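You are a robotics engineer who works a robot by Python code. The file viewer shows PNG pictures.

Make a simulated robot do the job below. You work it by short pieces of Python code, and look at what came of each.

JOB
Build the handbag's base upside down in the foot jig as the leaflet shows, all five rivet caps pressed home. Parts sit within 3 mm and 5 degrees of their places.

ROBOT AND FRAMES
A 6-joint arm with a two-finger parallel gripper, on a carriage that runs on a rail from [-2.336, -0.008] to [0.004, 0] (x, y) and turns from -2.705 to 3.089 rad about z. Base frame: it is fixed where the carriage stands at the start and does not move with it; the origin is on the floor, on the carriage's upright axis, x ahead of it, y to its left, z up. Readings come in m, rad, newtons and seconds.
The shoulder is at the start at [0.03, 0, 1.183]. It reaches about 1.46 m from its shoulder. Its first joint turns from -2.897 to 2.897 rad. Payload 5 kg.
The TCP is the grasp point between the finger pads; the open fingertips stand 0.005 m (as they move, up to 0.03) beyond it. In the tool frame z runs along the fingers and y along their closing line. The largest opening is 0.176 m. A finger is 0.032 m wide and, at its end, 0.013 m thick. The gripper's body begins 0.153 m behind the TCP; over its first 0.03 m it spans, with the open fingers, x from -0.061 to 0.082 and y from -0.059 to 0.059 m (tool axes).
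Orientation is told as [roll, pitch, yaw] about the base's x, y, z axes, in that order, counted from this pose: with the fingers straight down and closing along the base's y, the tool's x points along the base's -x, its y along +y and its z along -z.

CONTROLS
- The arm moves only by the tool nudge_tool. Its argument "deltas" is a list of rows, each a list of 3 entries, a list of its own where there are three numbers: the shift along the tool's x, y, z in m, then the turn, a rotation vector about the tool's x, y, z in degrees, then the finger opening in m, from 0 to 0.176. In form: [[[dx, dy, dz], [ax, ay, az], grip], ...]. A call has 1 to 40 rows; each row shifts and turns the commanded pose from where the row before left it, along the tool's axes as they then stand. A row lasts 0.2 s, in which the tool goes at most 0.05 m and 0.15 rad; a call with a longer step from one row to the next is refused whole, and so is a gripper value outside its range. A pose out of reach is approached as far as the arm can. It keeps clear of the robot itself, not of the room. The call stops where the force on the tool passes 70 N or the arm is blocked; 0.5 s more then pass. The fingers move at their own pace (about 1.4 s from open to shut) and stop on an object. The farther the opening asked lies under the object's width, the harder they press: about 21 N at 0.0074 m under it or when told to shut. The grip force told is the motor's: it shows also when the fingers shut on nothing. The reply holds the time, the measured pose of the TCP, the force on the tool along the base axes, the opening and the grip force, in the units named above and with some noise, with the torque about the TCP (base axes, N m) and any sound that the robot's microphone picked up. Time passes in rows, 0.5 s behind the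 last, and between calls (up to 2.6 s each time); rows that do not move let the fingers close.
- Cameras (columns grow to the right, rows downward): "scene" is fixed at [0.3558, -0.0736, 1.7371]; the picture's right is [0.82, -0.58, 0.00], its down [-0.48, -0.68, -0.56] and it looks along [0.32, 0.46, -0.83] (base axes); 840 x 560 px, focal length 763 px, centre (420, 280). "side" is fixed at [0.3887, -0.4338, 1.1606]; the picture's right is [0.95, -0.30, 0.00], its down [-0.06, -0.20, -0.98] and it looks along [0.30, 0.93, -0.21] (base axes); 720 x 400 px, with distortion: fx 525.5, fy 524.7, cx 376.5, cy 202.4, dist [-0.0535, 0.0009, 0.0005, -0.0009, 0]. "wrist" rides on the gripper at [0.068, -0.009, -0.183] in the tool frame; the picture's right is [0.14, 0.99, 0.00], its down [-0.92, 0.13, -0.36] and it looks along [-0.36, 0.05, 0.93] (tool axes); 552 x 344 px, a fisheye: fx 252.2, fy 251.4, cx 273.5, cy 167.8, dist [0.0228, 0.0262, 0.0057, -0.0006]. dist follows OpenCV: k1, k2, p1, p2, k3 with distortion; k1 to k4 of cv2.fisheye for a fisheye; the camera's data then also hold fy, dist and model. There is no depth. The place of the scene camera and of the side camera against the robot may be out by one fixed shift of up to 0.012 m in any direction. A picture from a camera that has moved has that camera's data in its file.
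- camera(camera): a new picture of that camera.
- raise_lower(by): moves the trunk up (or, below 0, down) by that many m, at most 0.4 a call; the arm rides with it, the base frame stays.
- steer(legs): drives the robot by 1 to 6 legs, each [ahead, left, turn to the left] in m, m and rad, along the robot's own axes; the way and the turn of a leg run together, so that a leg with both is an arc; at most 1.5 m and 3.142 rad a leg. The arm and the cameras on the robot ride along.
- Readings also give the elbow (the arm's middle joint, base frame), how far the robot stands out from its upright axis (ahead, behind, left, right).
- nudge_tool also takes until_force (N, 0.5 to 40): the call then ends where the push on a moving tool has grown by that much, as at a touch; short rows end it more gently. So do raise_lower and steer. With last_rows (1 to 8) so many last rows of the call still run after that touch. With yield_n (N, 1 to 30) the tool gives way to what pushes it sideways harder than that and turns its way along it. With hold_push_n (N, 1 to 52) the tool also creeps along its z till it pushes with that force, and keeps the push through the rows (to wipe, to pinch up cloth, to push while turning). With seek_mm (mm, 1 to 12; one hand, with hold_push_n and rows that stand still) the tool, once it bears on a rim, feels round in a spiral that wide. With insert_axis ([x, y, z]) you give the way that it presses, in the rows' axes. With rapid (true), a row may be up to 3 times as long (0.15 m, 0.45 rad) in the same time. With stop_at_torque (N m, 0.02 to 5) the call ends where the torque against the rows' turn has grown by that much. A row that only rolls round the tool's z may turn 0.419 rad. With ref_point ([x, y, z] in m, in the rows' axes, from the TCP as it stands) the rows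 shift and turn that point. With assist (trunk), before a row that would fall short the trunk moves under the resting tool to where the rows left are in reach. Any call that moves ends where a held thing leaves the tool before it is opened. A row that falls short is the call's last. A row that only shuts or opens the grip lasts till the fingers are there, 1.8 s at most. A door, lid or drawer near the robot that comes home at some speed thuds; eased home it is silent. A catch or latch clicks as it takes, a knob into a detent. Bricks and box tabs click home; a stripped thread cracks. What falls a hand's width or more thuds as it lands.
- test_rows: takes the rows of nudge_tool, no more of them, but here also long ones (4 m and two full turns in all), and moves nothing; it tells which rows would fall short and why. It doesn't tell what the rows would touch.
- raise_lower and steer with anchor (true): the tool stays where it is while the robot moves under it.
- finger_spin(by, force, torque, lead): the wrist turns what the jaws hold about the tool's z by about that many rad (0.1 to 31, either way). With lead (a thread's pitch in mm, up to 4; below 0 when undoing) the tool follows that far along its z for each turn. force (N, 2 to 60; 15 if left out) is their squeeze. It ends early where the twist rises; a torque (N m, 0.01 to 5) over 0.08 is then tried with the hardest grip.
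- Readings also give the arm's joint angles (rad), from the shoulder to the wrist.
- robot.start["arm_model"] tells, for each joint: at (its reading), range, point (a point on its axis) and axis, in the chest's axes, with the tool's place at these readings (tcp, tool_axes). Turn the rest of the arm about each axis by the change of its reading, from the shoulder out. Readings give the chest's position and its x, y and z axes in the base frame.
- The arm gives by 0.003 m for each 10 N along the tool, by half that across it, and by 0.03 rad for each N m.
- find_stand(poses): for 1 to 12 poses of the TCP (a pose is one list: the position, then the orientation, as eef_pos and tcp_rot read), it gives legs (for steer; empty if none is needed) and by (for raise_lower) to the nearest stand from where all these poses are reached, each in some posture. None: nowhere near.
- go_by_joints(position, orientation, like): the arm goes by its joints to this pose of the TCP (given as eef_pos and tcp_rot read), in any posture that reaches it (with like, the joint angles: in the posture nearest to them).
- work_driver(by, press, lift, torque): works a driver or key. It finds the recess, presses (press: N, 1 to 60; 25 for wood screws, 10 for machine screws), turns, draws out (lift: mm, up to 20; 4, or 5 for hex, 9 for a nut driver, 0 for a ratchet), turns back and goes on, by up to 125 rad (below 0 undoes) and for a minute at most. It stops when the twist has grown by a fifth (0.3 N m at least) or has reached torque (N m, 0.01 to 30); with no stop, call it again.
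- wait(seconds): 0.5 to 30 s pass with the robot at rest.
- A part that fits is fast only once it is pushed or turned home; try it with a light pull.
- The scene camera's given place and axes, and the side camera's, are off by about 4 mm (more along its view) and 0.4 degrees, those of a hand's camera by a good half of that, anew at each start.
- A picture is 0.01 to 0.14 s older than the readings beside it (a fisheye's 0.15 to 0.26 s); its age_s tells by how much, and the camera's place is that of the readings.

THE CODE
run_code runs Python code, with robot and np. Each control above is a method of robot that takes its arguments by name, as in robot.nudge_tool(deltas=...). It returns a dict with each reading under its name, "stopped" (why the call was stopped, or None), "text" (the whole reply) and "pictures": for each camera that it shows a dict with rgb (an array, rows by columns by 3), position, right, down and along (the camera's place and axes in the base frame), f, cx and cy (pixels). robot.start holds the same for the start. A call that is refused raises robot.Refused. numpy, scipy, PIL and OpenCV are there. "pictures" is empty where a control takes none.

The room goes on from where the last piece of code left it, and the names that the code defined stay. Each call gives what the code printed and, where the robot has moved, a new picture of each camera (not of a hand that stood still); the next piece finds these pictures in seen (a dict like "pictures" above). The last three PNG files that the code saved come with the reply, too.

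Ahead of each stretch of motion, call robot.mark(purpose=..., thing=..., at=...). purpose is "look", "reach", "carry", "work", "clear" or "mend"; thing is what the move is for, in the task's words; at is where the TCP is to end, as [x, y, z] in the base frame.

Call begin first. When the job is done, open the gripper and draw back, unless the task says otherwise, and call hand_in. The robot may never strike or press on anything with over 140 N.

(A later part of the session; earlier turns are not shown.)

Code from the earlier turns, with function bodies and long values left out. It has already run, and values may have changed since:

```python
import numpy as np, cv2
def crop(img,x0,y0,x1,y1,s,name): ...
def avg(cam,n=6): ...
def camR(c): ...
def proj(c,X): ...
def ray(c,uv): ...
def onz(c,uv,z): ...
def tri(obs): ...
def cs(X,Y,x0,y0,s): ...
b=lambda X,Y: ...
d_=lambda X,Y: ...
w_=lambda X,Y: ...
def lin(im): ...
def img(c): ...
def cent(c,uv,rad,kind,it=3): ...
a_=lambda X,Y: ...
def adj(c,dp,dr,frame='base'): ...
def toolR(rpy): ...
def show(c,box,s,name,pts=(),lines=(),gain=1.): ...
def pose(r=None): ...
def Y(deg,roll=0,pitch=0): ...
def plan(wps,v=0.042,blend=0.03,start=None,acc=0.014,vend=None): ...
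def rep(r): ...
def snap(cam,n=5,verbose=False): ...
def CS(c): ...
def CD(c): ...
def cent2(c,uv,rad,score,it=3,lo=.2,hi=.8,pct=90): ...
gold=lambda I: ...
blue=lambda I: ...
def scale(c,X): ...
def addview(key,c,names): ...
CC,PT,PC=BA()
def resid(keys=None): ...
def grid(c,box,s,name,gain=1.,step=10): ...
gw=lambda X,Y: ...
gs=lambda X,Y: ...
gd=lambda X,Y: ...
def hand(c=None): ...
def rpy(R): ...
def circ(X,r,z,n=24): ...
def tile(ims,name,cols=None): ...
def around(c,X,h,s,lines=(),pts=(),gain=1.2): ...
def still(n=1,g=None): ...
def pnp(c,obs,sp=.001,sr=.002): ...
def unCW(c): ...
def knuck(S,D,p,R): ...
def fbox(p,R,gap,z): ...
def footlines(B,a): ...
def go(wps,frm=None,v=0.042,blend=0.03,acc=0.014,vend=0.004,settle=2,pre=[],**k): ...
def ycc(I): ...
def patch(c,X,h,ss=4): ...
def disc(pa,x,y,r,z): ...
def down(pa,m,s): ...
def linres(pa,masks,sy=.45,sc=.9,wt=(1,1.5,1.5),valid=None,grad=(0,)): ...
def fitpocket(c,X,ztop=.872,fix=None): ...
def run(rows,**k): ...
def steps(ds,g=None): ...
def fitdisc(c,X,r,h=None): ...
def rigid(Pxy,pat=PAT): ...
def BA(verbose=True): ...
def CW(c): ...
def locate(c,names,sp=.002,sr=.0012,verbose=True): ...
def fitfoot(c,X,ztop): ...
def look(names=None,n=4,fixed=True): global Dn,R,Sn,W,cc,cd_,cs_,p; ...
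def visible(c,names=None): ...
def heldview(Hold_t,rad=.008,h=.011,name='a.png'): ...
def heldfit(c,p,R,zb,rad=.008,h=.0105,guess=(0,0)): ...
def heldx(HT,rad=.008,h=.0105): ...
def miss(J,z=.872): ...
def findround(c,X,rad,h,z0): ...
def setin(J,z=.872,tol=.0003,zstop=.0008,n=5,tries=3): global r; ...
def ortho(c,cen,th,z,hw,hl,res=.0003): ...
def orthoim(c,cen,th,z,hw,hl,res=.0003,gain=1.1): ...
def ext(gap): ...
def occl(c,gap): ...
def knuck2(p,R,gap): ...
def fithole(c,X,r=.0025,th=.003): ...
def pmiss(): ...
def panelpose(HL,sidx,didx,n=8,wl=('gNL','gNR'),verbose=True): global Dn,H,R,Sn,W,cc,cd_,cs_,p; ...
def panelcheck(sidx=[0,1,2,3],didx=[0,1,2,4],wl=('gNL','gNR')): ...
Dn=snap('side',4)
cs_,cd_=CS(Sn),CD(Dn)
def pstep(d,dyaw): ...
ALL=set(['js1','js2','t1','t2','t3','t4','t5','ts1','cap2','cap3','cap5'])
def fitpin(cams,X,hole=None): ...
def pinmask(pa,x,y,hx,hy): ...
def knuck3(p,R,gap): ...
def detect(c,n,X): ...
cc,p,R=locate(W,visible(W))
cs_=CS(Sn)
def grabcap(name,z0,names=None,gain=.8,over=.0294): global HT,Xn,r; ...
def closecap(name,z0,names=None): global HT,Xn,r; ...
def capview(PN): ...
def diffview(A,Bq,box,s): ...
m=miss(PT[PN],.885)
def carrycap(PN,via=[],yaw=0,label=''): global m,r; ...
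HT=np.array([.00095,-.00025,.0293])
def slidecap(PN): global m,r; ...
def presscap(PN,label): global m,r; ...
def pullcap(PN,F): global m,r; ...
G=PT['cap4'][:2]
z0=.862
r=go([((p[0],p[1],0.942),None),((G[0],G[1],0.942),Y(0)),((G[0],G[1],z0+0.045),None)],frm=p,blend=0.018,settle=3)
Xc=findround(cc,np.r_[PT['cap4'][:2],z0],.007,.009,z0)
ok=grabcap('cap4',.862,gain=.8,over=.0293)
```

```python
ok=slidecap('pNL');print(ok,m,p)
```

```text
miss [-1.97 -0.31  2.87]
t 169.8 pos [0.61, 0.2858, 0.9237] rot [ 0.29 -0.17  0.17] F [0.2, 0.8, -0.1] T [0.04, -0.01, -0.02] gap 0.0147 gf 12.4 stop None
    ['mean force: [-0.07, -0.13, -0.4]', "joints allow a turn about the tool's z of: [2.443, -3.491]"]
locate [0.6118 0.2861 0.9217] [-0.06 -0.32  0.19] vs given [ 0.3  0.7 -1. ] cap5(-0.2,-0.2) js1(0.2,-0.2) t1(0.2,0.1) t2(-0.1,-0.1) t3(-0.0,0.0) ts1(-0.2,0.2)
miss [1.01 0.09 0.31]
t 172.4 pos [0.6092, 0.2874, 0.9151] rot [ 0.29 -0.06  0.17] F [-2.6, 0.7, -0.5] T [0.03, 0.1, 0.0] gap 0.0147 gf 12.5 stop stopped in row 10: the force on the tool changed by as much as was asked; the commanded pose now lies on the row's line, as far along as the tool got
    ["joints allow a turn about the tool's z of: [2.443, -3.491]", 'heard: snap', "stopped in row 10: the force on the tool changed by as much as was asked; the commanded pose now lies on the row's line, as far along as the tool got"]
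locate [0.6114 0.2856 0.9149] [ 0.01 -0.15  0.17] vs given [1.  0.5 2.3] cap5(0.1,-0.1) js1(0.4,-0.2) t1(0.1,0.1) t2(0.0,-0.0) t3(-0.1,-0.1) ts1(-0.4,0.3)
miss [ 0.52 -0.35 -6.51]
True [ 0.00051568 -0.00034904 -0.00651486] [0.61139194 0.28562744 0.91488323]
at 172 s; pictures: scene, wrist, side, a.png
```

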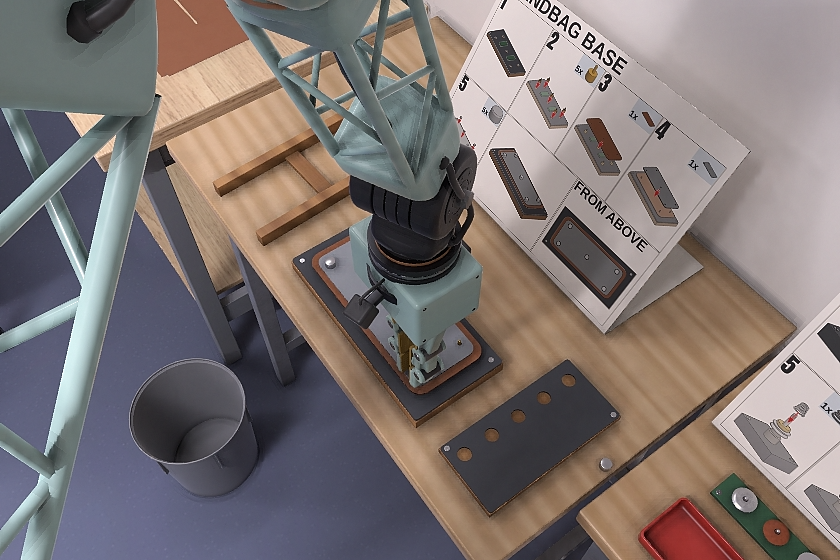

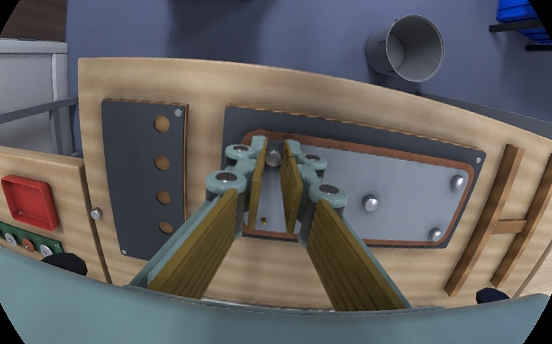

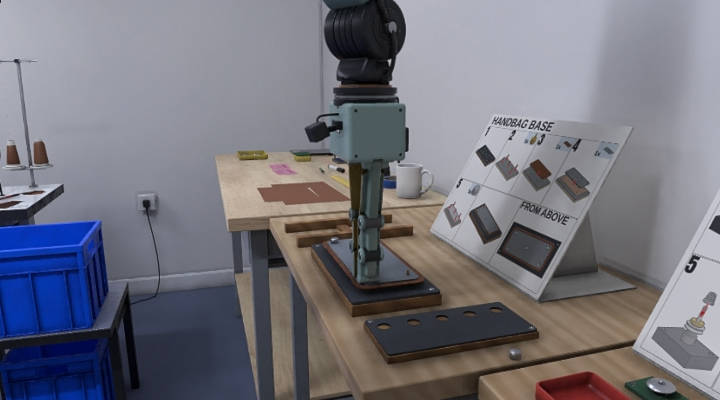

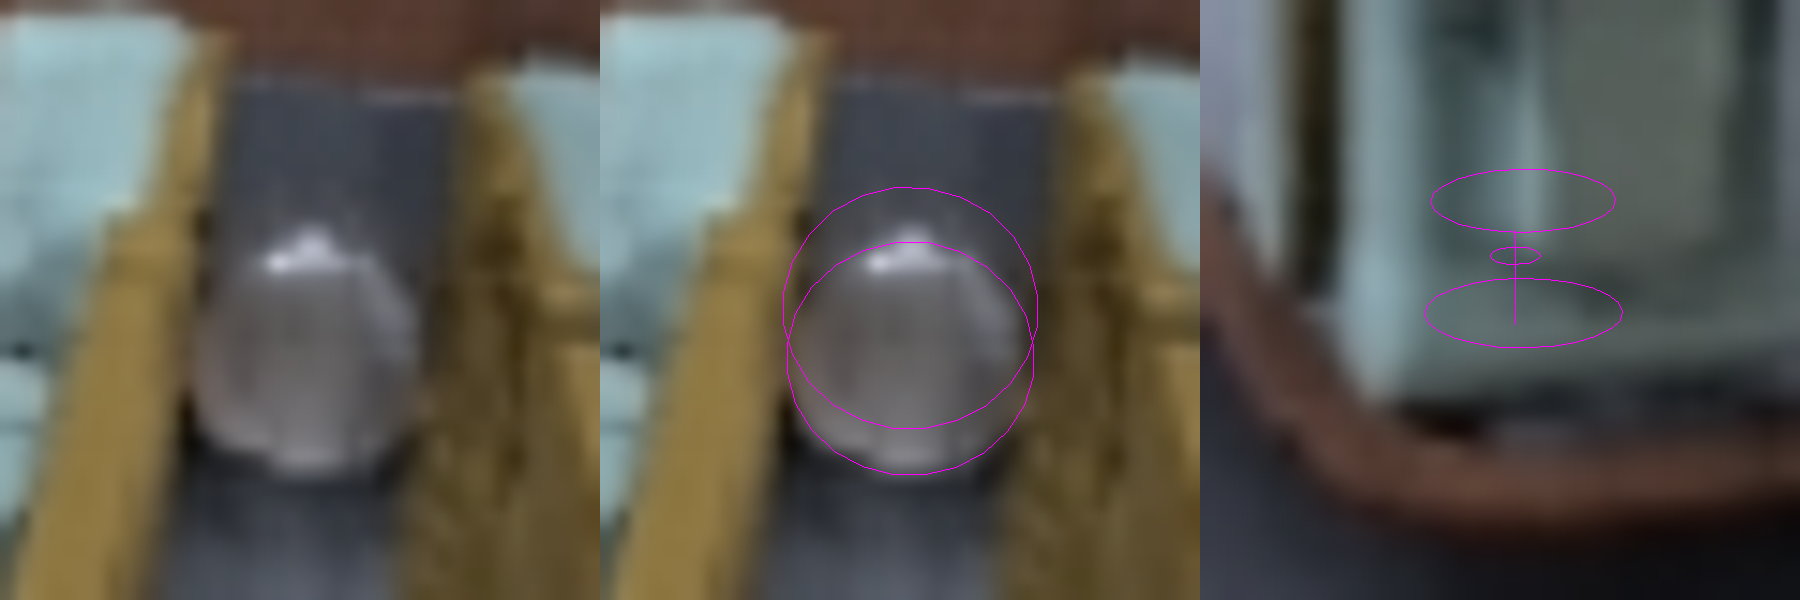

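```python
s=presscap('pNL','rivet cap 4');print(s,m,p,r['wrist_force'])
```

```text
t 174.9 pos [0.609, 0.286, 0.915] rot [0.11 0.11 0.17] F [-2.6, 0.7, 3.1] T [0.04, 0.07, 0.07] gap 0.0147 gf 20.7 stop stopped in row 9: the force on the tool changed by as much as was asked; the commanded pose now lies on the row's line, as far along as the tool got
    ["joints allow a turn about the tool's z of: [2.443, -3.491]", "stopped in row 9: the force on the tool changed by as much as was asked; the commanded pose now lies on the row's line, as far along as the tool got"]
locate [0.6117 0.2857 0.9144] [-0.06  0.04  0.2 ] vs given [-0.6  0.3  0.2] cap5(-0.0,-0.1) js1(0.5,-0.1) t1(0.1,0.1) t2(0.1,-0.0) t3(-0.1,-0.1) ts1(-0.4,0.4)
miss [ 0.73 -0.36  0.36]
False [ 0.00073314 -0.00036171  0.00035732] [0.61170583 0.28565209 0.91435754] [-2.6, 0.7, 3.1]
at 175 s; pictures: scene, wrist, side, a.png
```

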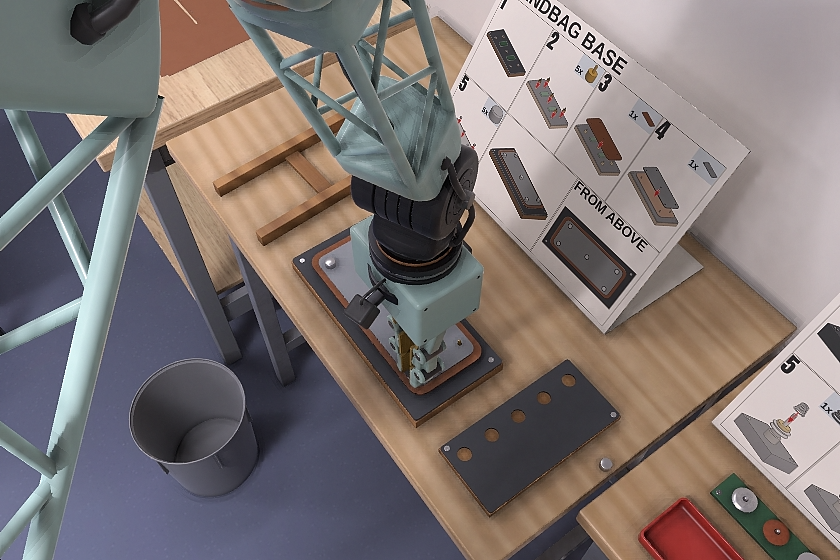

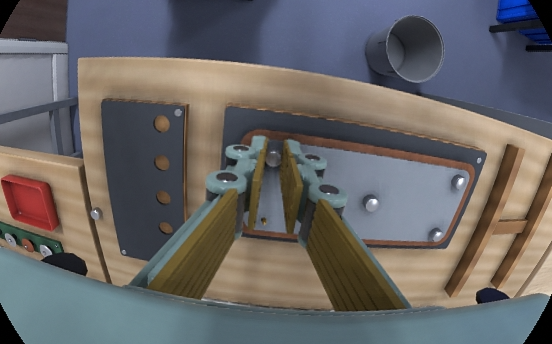

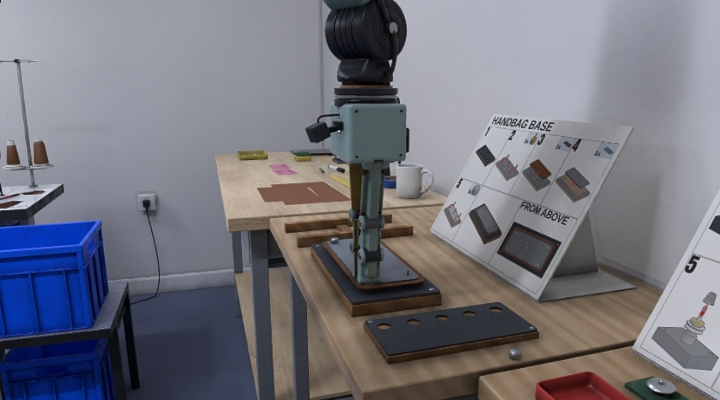

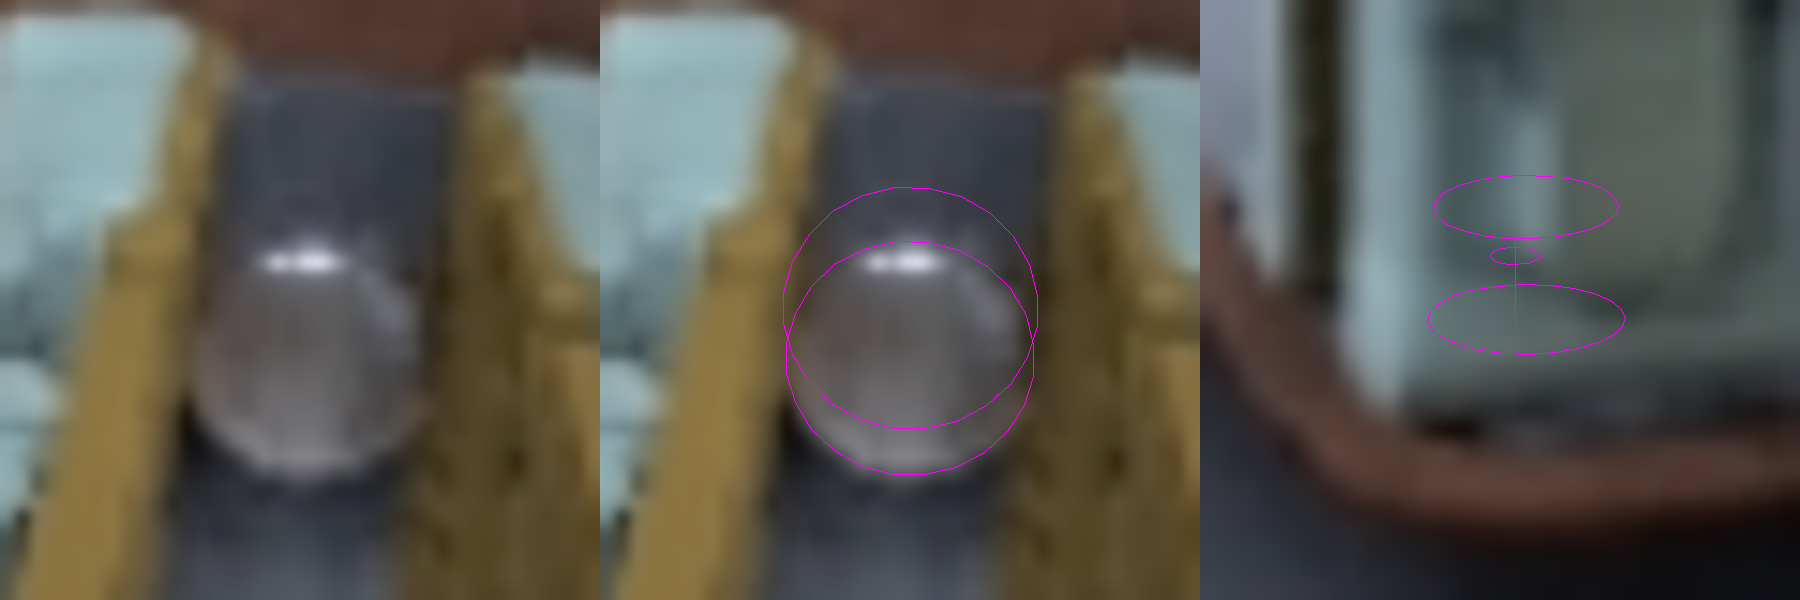

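```python
z0_=p[2];Dp=snap('side',4)
r=run(steps([(-.0004,0,.0012),(0,0,.001),(0,0,.0004)])+still(3));look(n=4);lift=p[2]-z0_;print('lift mm',round(lift*1e3,2))
tile([diffview(Dp,Dn,(300,215,460,305),6),show(cd_,(300,215,460,305),6,None,gain=1.4)],'a.png')
```

```text
t 176.1 pos [0.609, 0.2849, 0.9162] rot [-0.17  0.    0.29] F [0.2, 0.9, -1.7] T [-0.06, 0.01, -0.06] gap 0.0147 gf 20.3 stop None
    ['mean force: [0.33, 0.85, -1.68]', "joints allow a turn about the tool's z of: [2.443, -3.491]"]
locate [0.6109 0.2856 0.9164] [-0.1  -0.13  0.13] vs given [2.  0.  0.3] cap5(-0.1,-0.1) js1(0.5,-0.1) t1(0.1,0.2) t2(0.1,-0.1) t3(-0.1,-0.1) ts1(-0.4,0.4)
lift mm 2.02
at 176 s; pictures: scene, wrist, side, a.png
```

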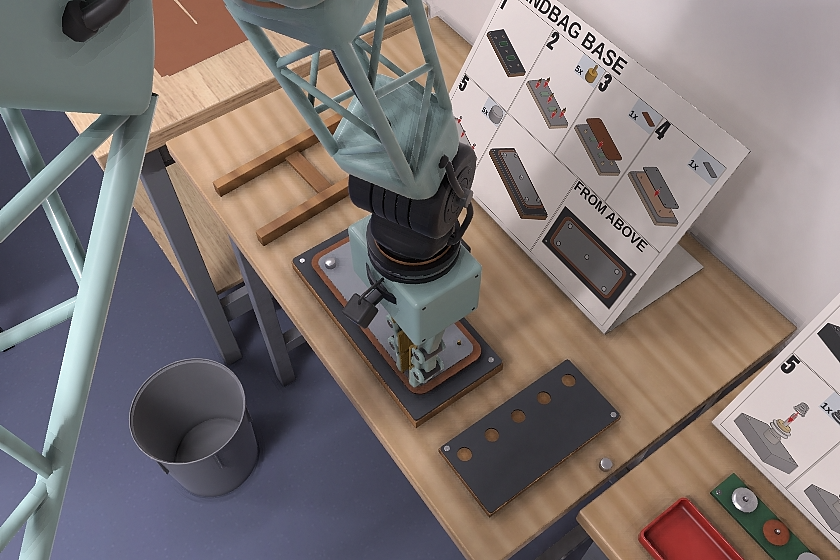

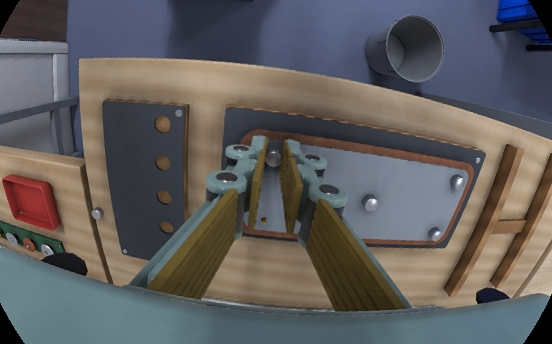

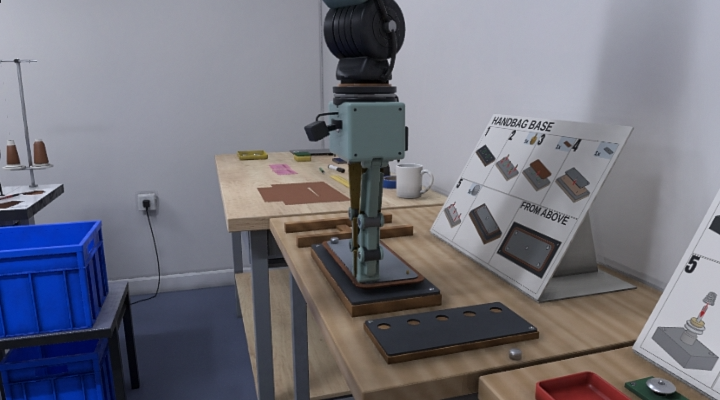

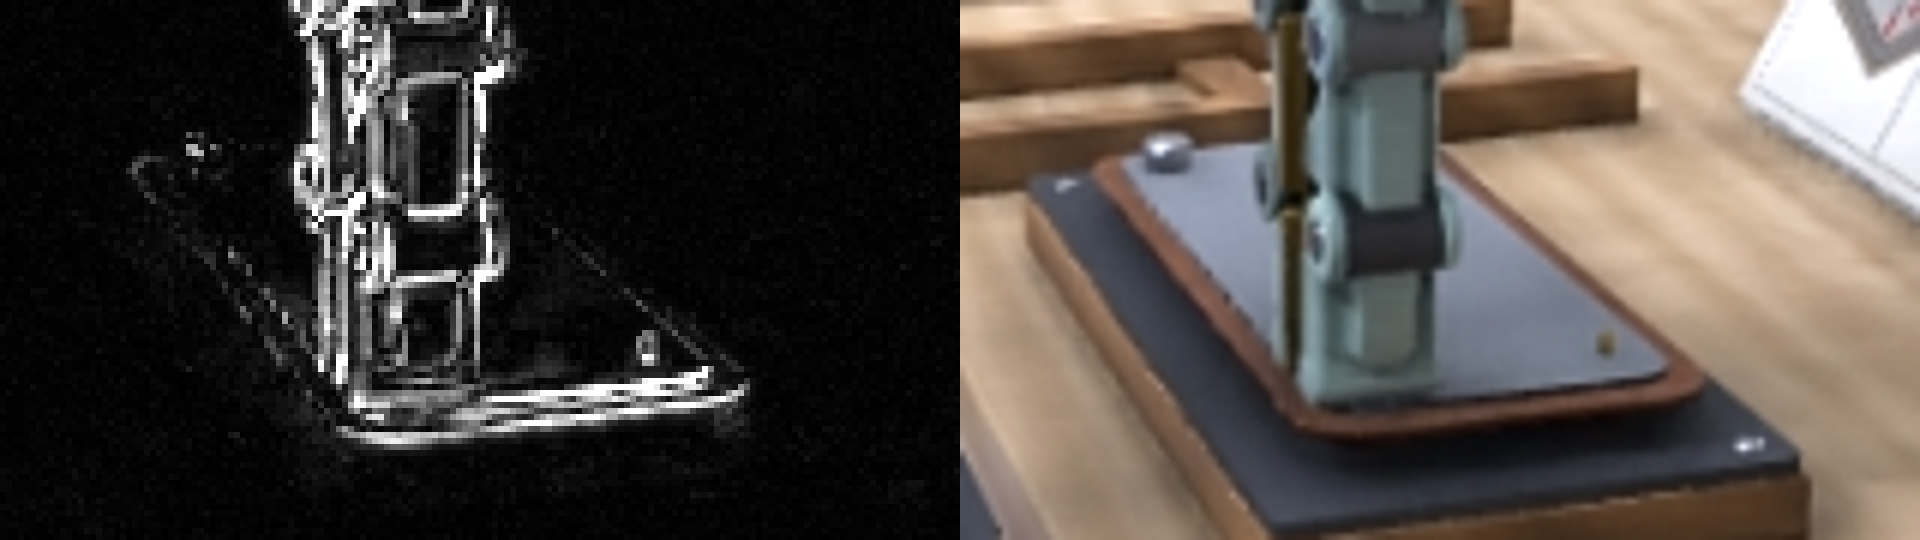

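```python
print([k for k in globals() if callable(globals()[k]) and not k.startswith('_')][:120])
print([a for a in dir(cs_) if not a.startswith('_')])
tile([show(cs_,(560,420,680,540),6,None,gain=1.2),show(cd_,(460,320,600,400),7,None,gain=1.3)],'a.png')
```

```text
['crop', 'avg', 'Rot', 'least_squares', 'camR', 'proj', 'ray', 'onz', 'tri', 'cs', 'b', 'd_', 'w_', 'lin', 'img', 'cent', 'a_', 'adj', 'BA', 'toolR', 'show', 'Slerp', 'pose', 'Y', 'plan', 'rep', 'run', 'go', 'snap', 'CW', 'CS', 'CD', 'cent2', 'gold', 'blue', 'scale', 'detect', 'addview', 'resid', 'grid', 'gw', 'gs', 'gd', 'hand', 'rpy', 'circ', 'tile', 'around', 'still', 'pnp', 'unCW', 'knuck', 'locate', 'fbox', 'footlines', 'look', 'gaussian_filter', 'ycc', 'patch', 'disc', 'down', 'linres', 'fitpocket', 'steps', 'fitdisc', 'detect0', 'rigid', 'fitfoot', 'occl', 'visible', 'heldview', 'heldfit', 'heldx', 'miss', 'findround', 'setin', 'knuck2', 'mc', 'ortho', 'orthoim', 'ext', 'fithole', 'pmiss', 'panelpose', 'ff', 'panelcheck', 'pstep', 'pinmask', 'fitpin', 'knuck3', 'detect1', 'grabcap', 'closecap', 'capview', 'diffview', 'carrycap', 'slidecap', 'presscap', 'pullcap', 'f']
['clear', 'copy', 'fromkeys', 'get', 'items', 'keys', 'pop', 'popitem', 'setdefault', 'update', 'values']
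at 176 s; pictures: a.png
```

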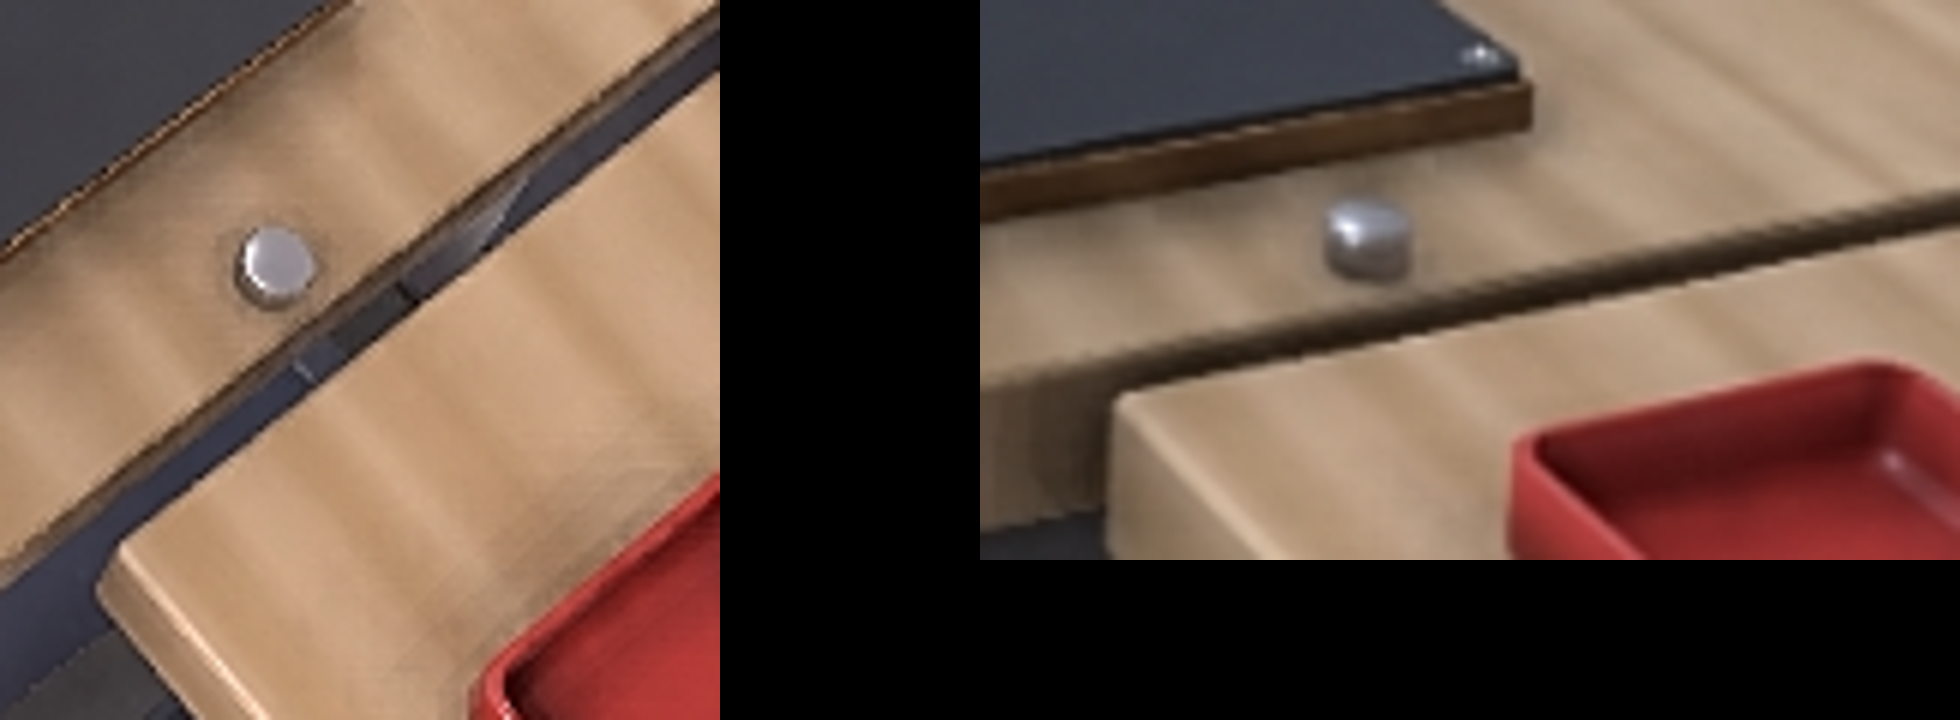

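```python
a1=(560+122/6-.5,420+545/6-.5);a2=(460+(1122-980)/7-.5,320+400/7-.5)
for z in (.84,.85,.86): print(z,onz(cs_,a1,z),onz(cd_,a2,z))
print(onz(cs_,(560+330/6-.5,420+305/6-.5),.85),onz(cs_,(560+380/6-.5,420+332/6-.5),.85))
```

```text
0.84 [[0.6770104  0.04109013 0.84      ]] [[0.68058221 0.05027821 0.84      ]]
0.85 [[0.67353724 0.03984515 0.85      ]] [[0.67193304 0.03538597 0.85      ]]
0.86 [[0.67006408 0.03860018 0.86      ]] [[0.66328386 0.02049373 0.86      ]]
[[0.74026567 0.05159129 0.85      ]] [[0.74454757 0.04168101 0.85      ]]
at 176 s; pictures: none, as the robot has not moved
```

```python
robot.mark(purpose='clear',thing='rivet cap 4',at=[0.611,0.2857,0.9145])
r=run(steps([(0,0.0001,-.001),(0,0,-.001),(0,0,-.0003)])+still(1),until_force=4.5)
r=run(steps([(0,0,.0014)],0.028)+still(1,0.028))
look(fixed=False)
ALL.discard('cap5');ALL.add('ts2')
G=PT['cap5'][:2];z0=.85
robot.mark(purpose='reach',thing='rivet cap 5',at=[0.735,0.0631,0.8796])
r=go([((p[0],p[1],0.942),None),((G[0]-.0015,G[1],0.942),Y(0)),((G[0]-.0015,G[1],z0+0.047),None)],frm=p,blend=0.018,settle=3)
look()
Xc=findround(cc,np.r_[PT['cap5'][:2],z0],.007,.009,z0);print(Xc,p)
tile([around(cc,Xc,25,12,[],gain=1.3),around(cc,Xc,25,12,[circ(Xc,.0075,z0),circ(Xc,.007,z0+.009)],gain=1.3),around(cd_,Xc+[0,0,.01],35,8,[],gain=1.4)],'a.png')
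```

```text
t 177.6 pos [0.6096, 0.2874, 0.9147] rot [ 0.17 -0.06  0.17] F [-0.1, 1.0, 0.1] T [0.03, -0.03, 0.01] gap 0.0147 gf 20.9 stop stopped in row 4: the force on the tool changed by as much as was asked; the commanded pose now lies on the row's line, as far along as the tool got
    ["joints allow a turn about the tool's z of: [2.443, -3.491]", "stopped in row 4: the force on the tool changed by as much as was asked; the commanded pose now lies on the row's line, as far along as the tool got"]
t 178.4 pos [0.6103, 0.2857, 0.9174] rot [ 0.17 -0.06  0.17] F [-0.6, 0.4, 0.2] T [-0.01, 0.0, 0.03] gap 0.0276 gf 0.0 stop None
    ["joints allow a turn about the tool's z of: [2.443, -3.491]"]
locate [0.6111 0.2854 0.9164] [ 0.01 -0.2   0.18] vs given [-0.6  0.7  0.2] cap5(-0.1,-0.3) js1(0.4,-0.3) pNR(-0.2,0.4) t1(0.1,0.1) t2(0.0,-0.1) t3(-0.1,-0.1) ts1(-0.5,0.3)
t 181.3 pos [0.7329, 0.0646, 0.8957] rot [ 0.17 -0.06  0.17] F [-0.4, -0.9, -0.4] T [-0.02, 0.02, 0.02] gap 0.0276 gf 0.1 stop None
    ['mean force: [0.0, -0.14, 0.14]', "joints allow a turn about the tool's z of: [2.793, -2.967]"]
   hand [0.7349 0.0636 0.8967] [ 0.06 -0.16  0.23] err mm [ 1.3  0.6 -0.3]
locate [0.7355 0.0634 0.8955] [ 0.04 -0.18  0.26] vs given [ 0.7 -0.2  0.6] js2(0.4,0.1) pNR(0.1,0.2) t2(-0.0,0.0) t3(-0.0,-0.1) t4(-0.1,0.0) t5(0.1,-0.0) ts1(0.4,0.3)
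[0.73473053 0.0635791  0.85      ] [0.73553302 0.06343911 0.89548062]
at 181 s; pictures: scene, wrist, side, a.png
```

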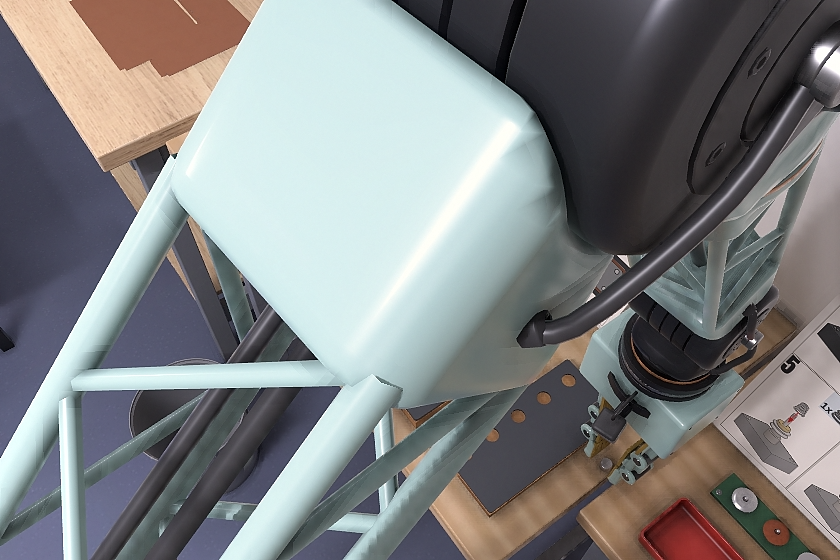

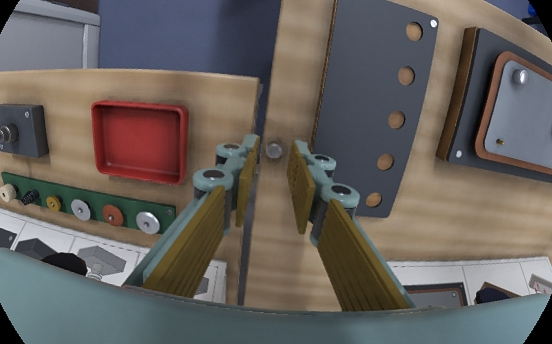

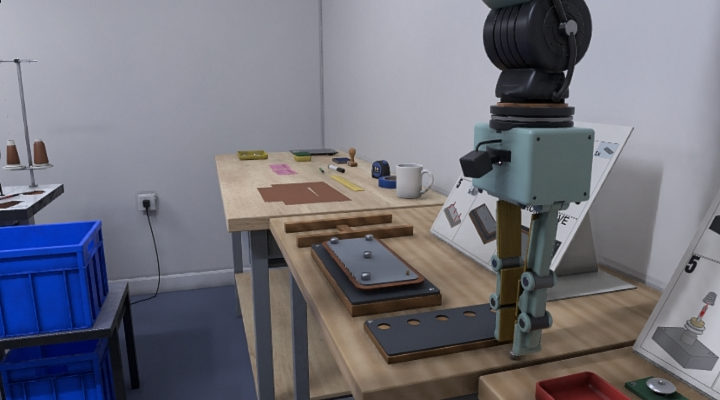

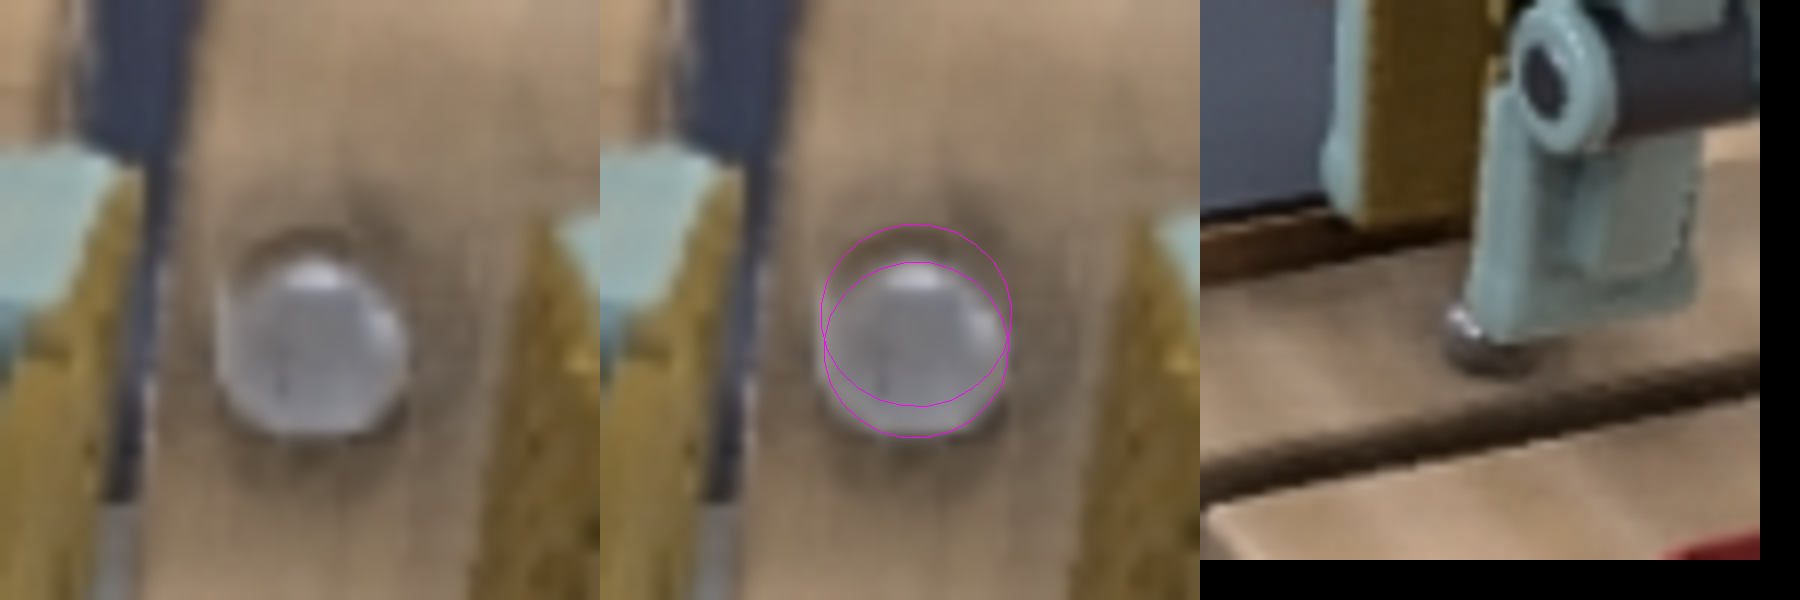

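```python
ok=grabcap('cap5',.85,gain=.6,over=.0296);print(ok,HT,p)
```

```text
cap at [0.7347 0.0636 0.85  ]
t 182.7 pos [0.7318, 0.0651, 0.882] rot [ 0.17 -0.06  0.17] F [0.5, 0.6, -1.1] T [-0.01, 0.02, 0.02] gap 0.0276 gf 0.0 stop None
    ['mean force: [0.11, 0.07, -0.15]', "joints allow a turn about the tool's z of: [2.793, -2.967]"]
   hand [0.7333 0.0625 0.8822] [ 0.09 -0.18  0.19] err mm [-1.7 -1.   2.6]
locate [0.7355 0.0635 0.8812] [ 0.08 -0.21  0.22] vs given [2.1 1.  0.9] js2(0.4,0.1) pNR(0.1,0.2) t2(-0.0,-0.0) t3(-0.0,-0.0) t4(-0.1,0.0) t5(0.0,-0.1) ts1(0.5,0.3)
cap rel tool mm [ 0.46  0.13 31.16]
False [0.00046086 0.00012651 0.03115578] [0.73546525 0.06350112 0.88115706]
at 183 s; pictures: scene, wrist, side
```

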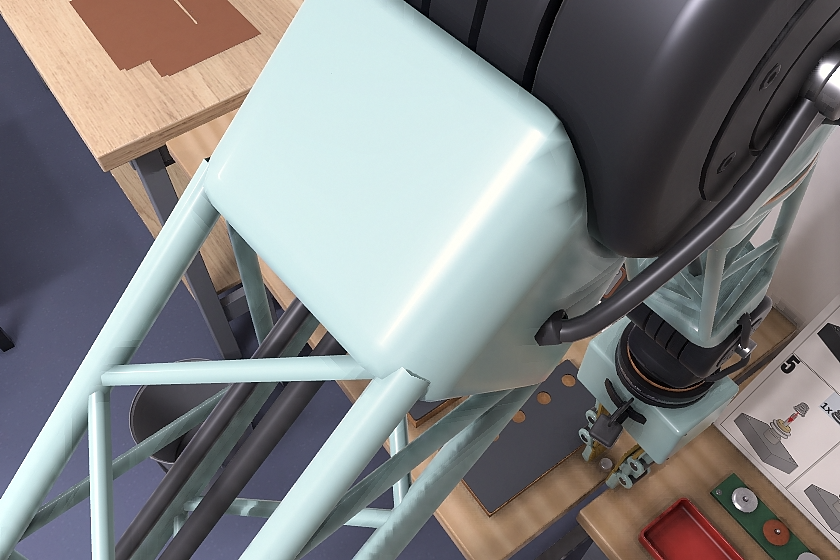

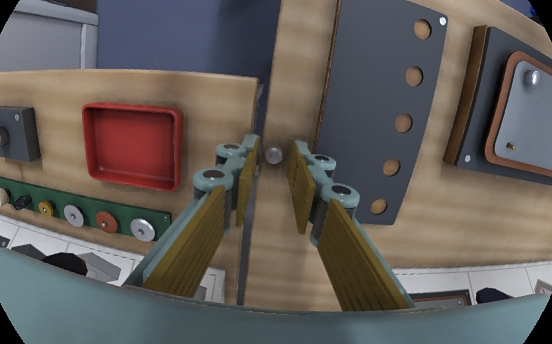

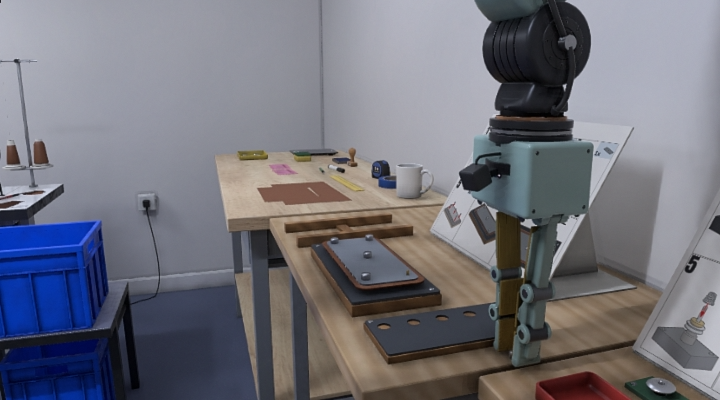

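```python
r=run(steps([(0,0,-.0008),(0,0,-.0007)])+still(1),until_force=2.5)
ok=closecap('cap5',.85);print(ok,HT,p)
```

```text
t 183.5 pos [0.7331, 0.0638, 0.8787] rot [ 0.17 -0.06  0.17] F [-0.2, -0.4, -1.1] T [-0.03, -0.01, -0.02] gap 0.0276 gf 0.0 stop None
    ["joints allow a turn about the tool's z of: [2.793, -2.967]"]
locate [0.7356 0.0634 0.8789] [ 0.12 -0.2   0.23] vs given [ 1.4  0.2 -0.1] js2(0.7,0.2) pNR(-0.0,0.1) t2(-0.0,-0.0) t3(-0.0,-0.0) t4(-0.1,-0.1) t5(0.1,0.0) ts1(0.2,0.3)
cap rel tool mm [8.600e-01 2.000e-02 2.887e+01]
t 184.5 pos [0.7331, 0.0638, 0.8787] rot [ 0.17 -0.06  0.17] F [0.7, -0.2, -0.5] T [0.01, 0.01, -0.03] gap 0.0146 gf 11.7 stop None
    ['mean force: [0.12, 0.04, -0.14]', "joints allow a turn about the tool's z of: [2.793, -2.967]"]
locate [0.7355 0.0633 0.8792] [ 0.13 -0.21  0.24] vs given [1.3 0.1 0.2] js2(0.8,0.1) pNR(-0.1,0.1) t2(0.0,-0.0) t3(-0.1,-0.0) t4(-0.1,-0.1) t5(0.0,0.0) ts1(0.2,0.3)
True [ 0.00086023 -0.0001      0.02917084] [0.73553311 0.06333881 0.87917084]
at 185 s; pictures: scene, wrist, side, a.png
```

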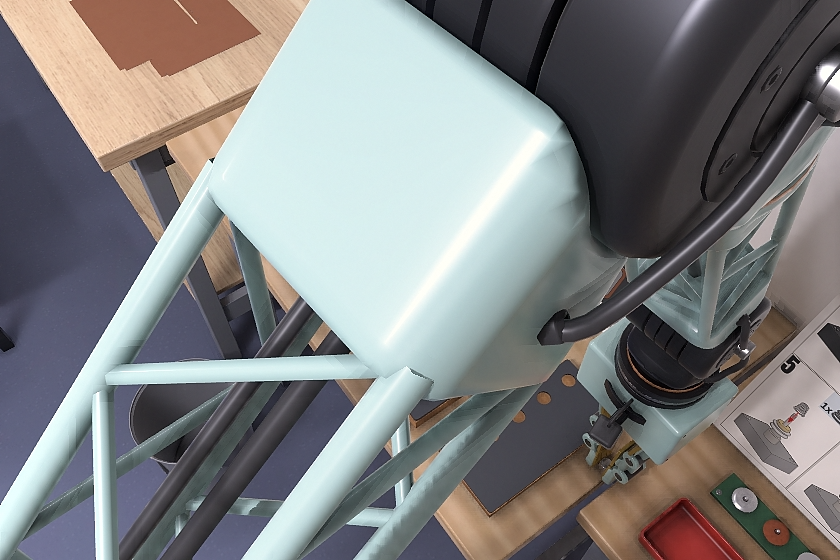

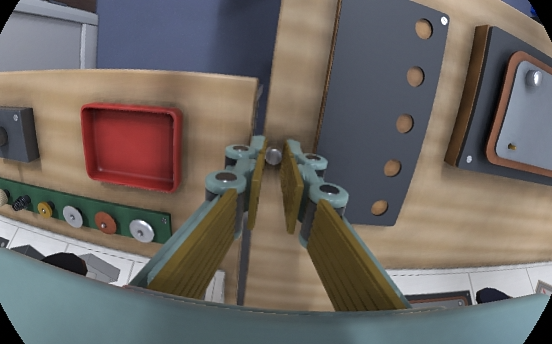

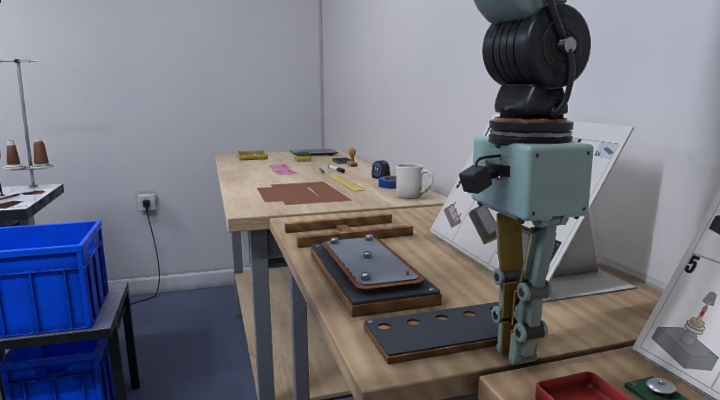

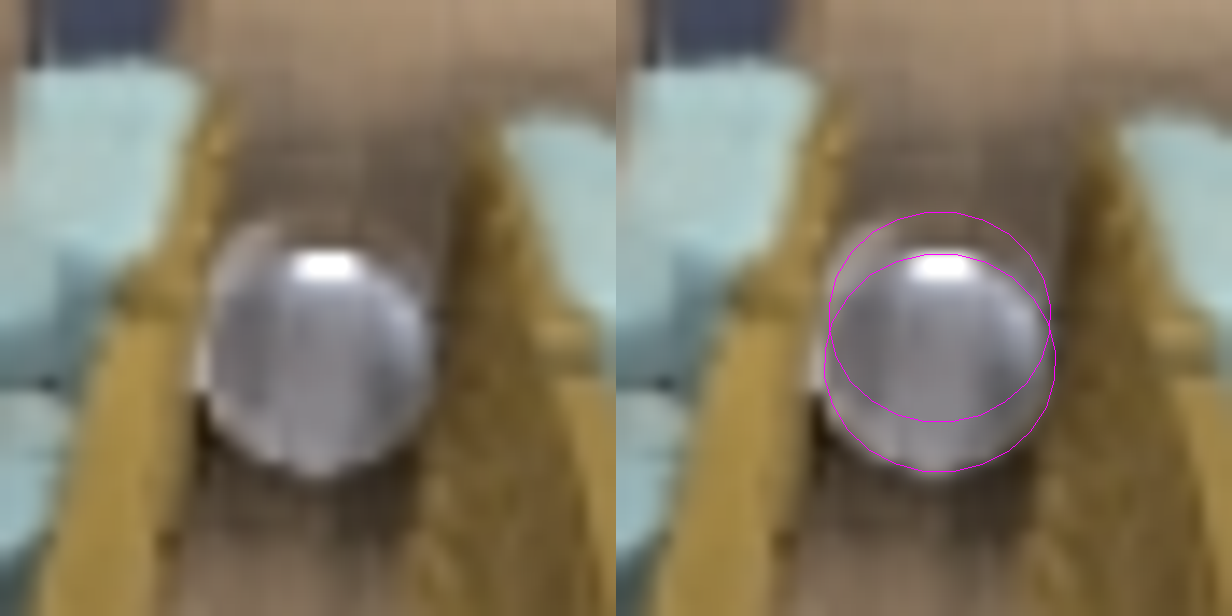

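```python
HT[0]=.0006;HT[1]=-.00025;HT[2]=.0293
carrycap('pNR',via=[],yaw=0,label='rivet cap 5')
print(m,p)
```

```text
t 187.2 pos [0.6755, 0.2859, 0.9253] rot [ 0.17 -0.06  0.17] F [0.6, 0.6, -0.8] T [0.0, -0.02, -0.03] gap 0.0146 gf 11.0 stop None
    ['mean force: [0.35, -0.22, -0.15]', "joints allow a turn about the tool's z of: [2.618, -3.316]"]
   hand [0.6763 0.2844 0.9273] [-0.08 -0.17  0.16] err mm [-3.6 -1.7  0.9]
locate [0.6771 0.286  0.9262] [-0.1  -0.16  0.15] vs given [0.7 1.6 0.7] js1(0.2,-0.3) t1(0.1,0.1) t2(0.0,-0.1) t3(0.1,0.0) t4(-0.1,-0.1) t5(-0.1,0.1) ts1(-0.3,0.2)
miss [-2.76 -0.15  3.87]
[-0.00276313 -0.00015095  0.00386999] [0.67705207 0.28600716 0.92617109]
at 187 s; pictures: scene, wrist, side, a.png
```

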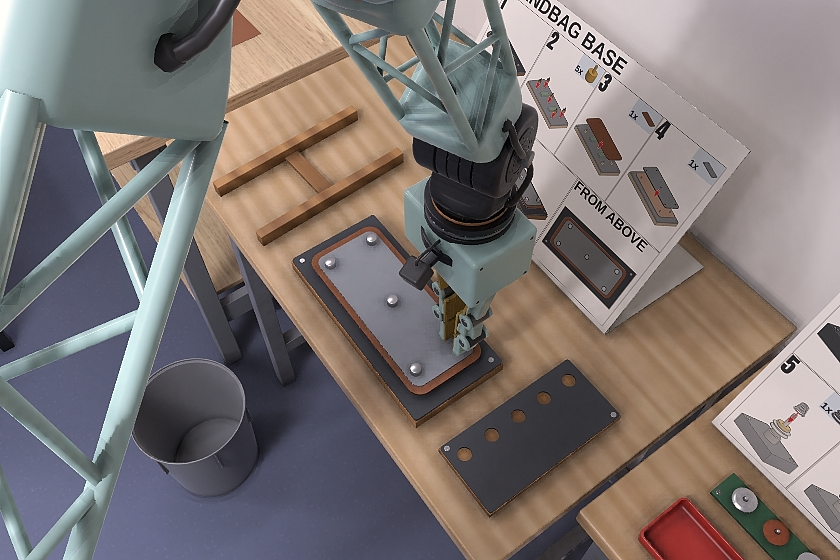

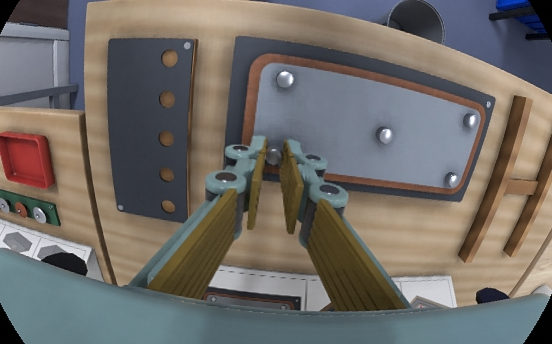

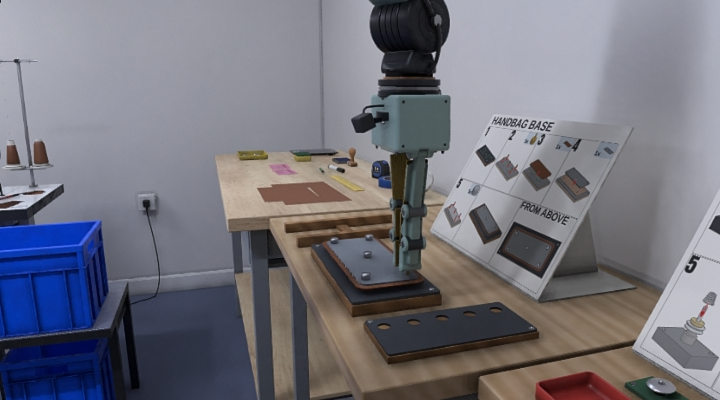

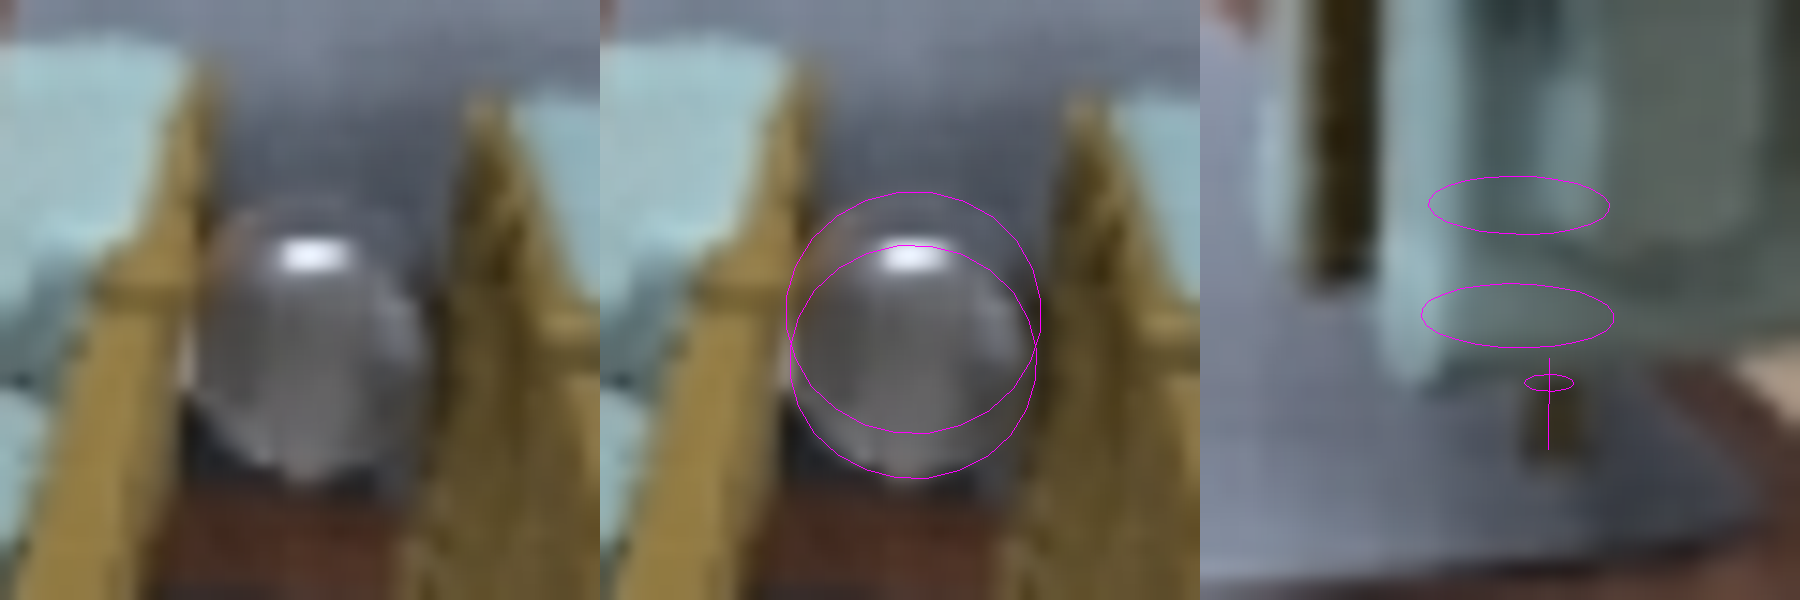

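```python
ok=slidecap('pNR');print(ok,m,p)
```

```text
miss [-2.76 -0.15  3.87]
t 187.9 pos [0.6784, 0.2856, 0.9242] rot [ 0.17 -0.06  0.17] F [-0.5, -0.2, -0.2] T [-0.02, -0.03, 0.01] gap 0.0146 gf 11.2 stop None
    ['mean force: [0.69, -0.36, -0.27]', "joints allow a turn about the tool's z of: [2.618, -3.316]"]
locate [0.6795 0.2854 0.9241] [-0.02 -0.13  0.17] vs given [1.  1.6 0.1] js1(0.5,-0.3) t1(0.1,0.2) t2(0.1,-0.1) t3(-0.0,0.0) t4(-0.1,-0.1) t5(-0.1,0.0) ts1(-0.4,0.2)
miss [-0.31 -0.72  1.76]
t 190.2 pos [0.6783, 0.2878, 0.9165] rot [ 0.17 -0.06  0.17] F [0.4, 0.3, -0.8] T [0.0, -0.01, -0.01] gap 0.0146 gf 11.6 stop stopped in row 9: the force on the tool changed by as much as was asked; the commanded pose now lies on the row's line, as far along as the tool got
    ["joints allow a turn about the tool's z of: [2.618, -3.316]", 'heard: snap', "stopped in row 9: the force on the tool changed by as much as was asked; the commanded pose now lies on the row's line, as far along as the tool got"]
locate [0.6801 0.287  0.9164] [-0.03 -0.18  0.16] vs given [0.4 0.7 1. ] js1(0.4,-0.2) t1(0.1,0.1) t2(0.0,-0.1) t3(0.1,0.0) t4(-0.0,-0.1) t5(-0.1,0.0) ts1(-0.3,0.3)
miss [ 0.28  0.9  -5.87]
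True [ 0.00028308  0.00090192 -0.00587131] [0.68008775 0.28702628 0.9164303 ]
at 190 s; pictures: scene, wrist, side, a.png
```

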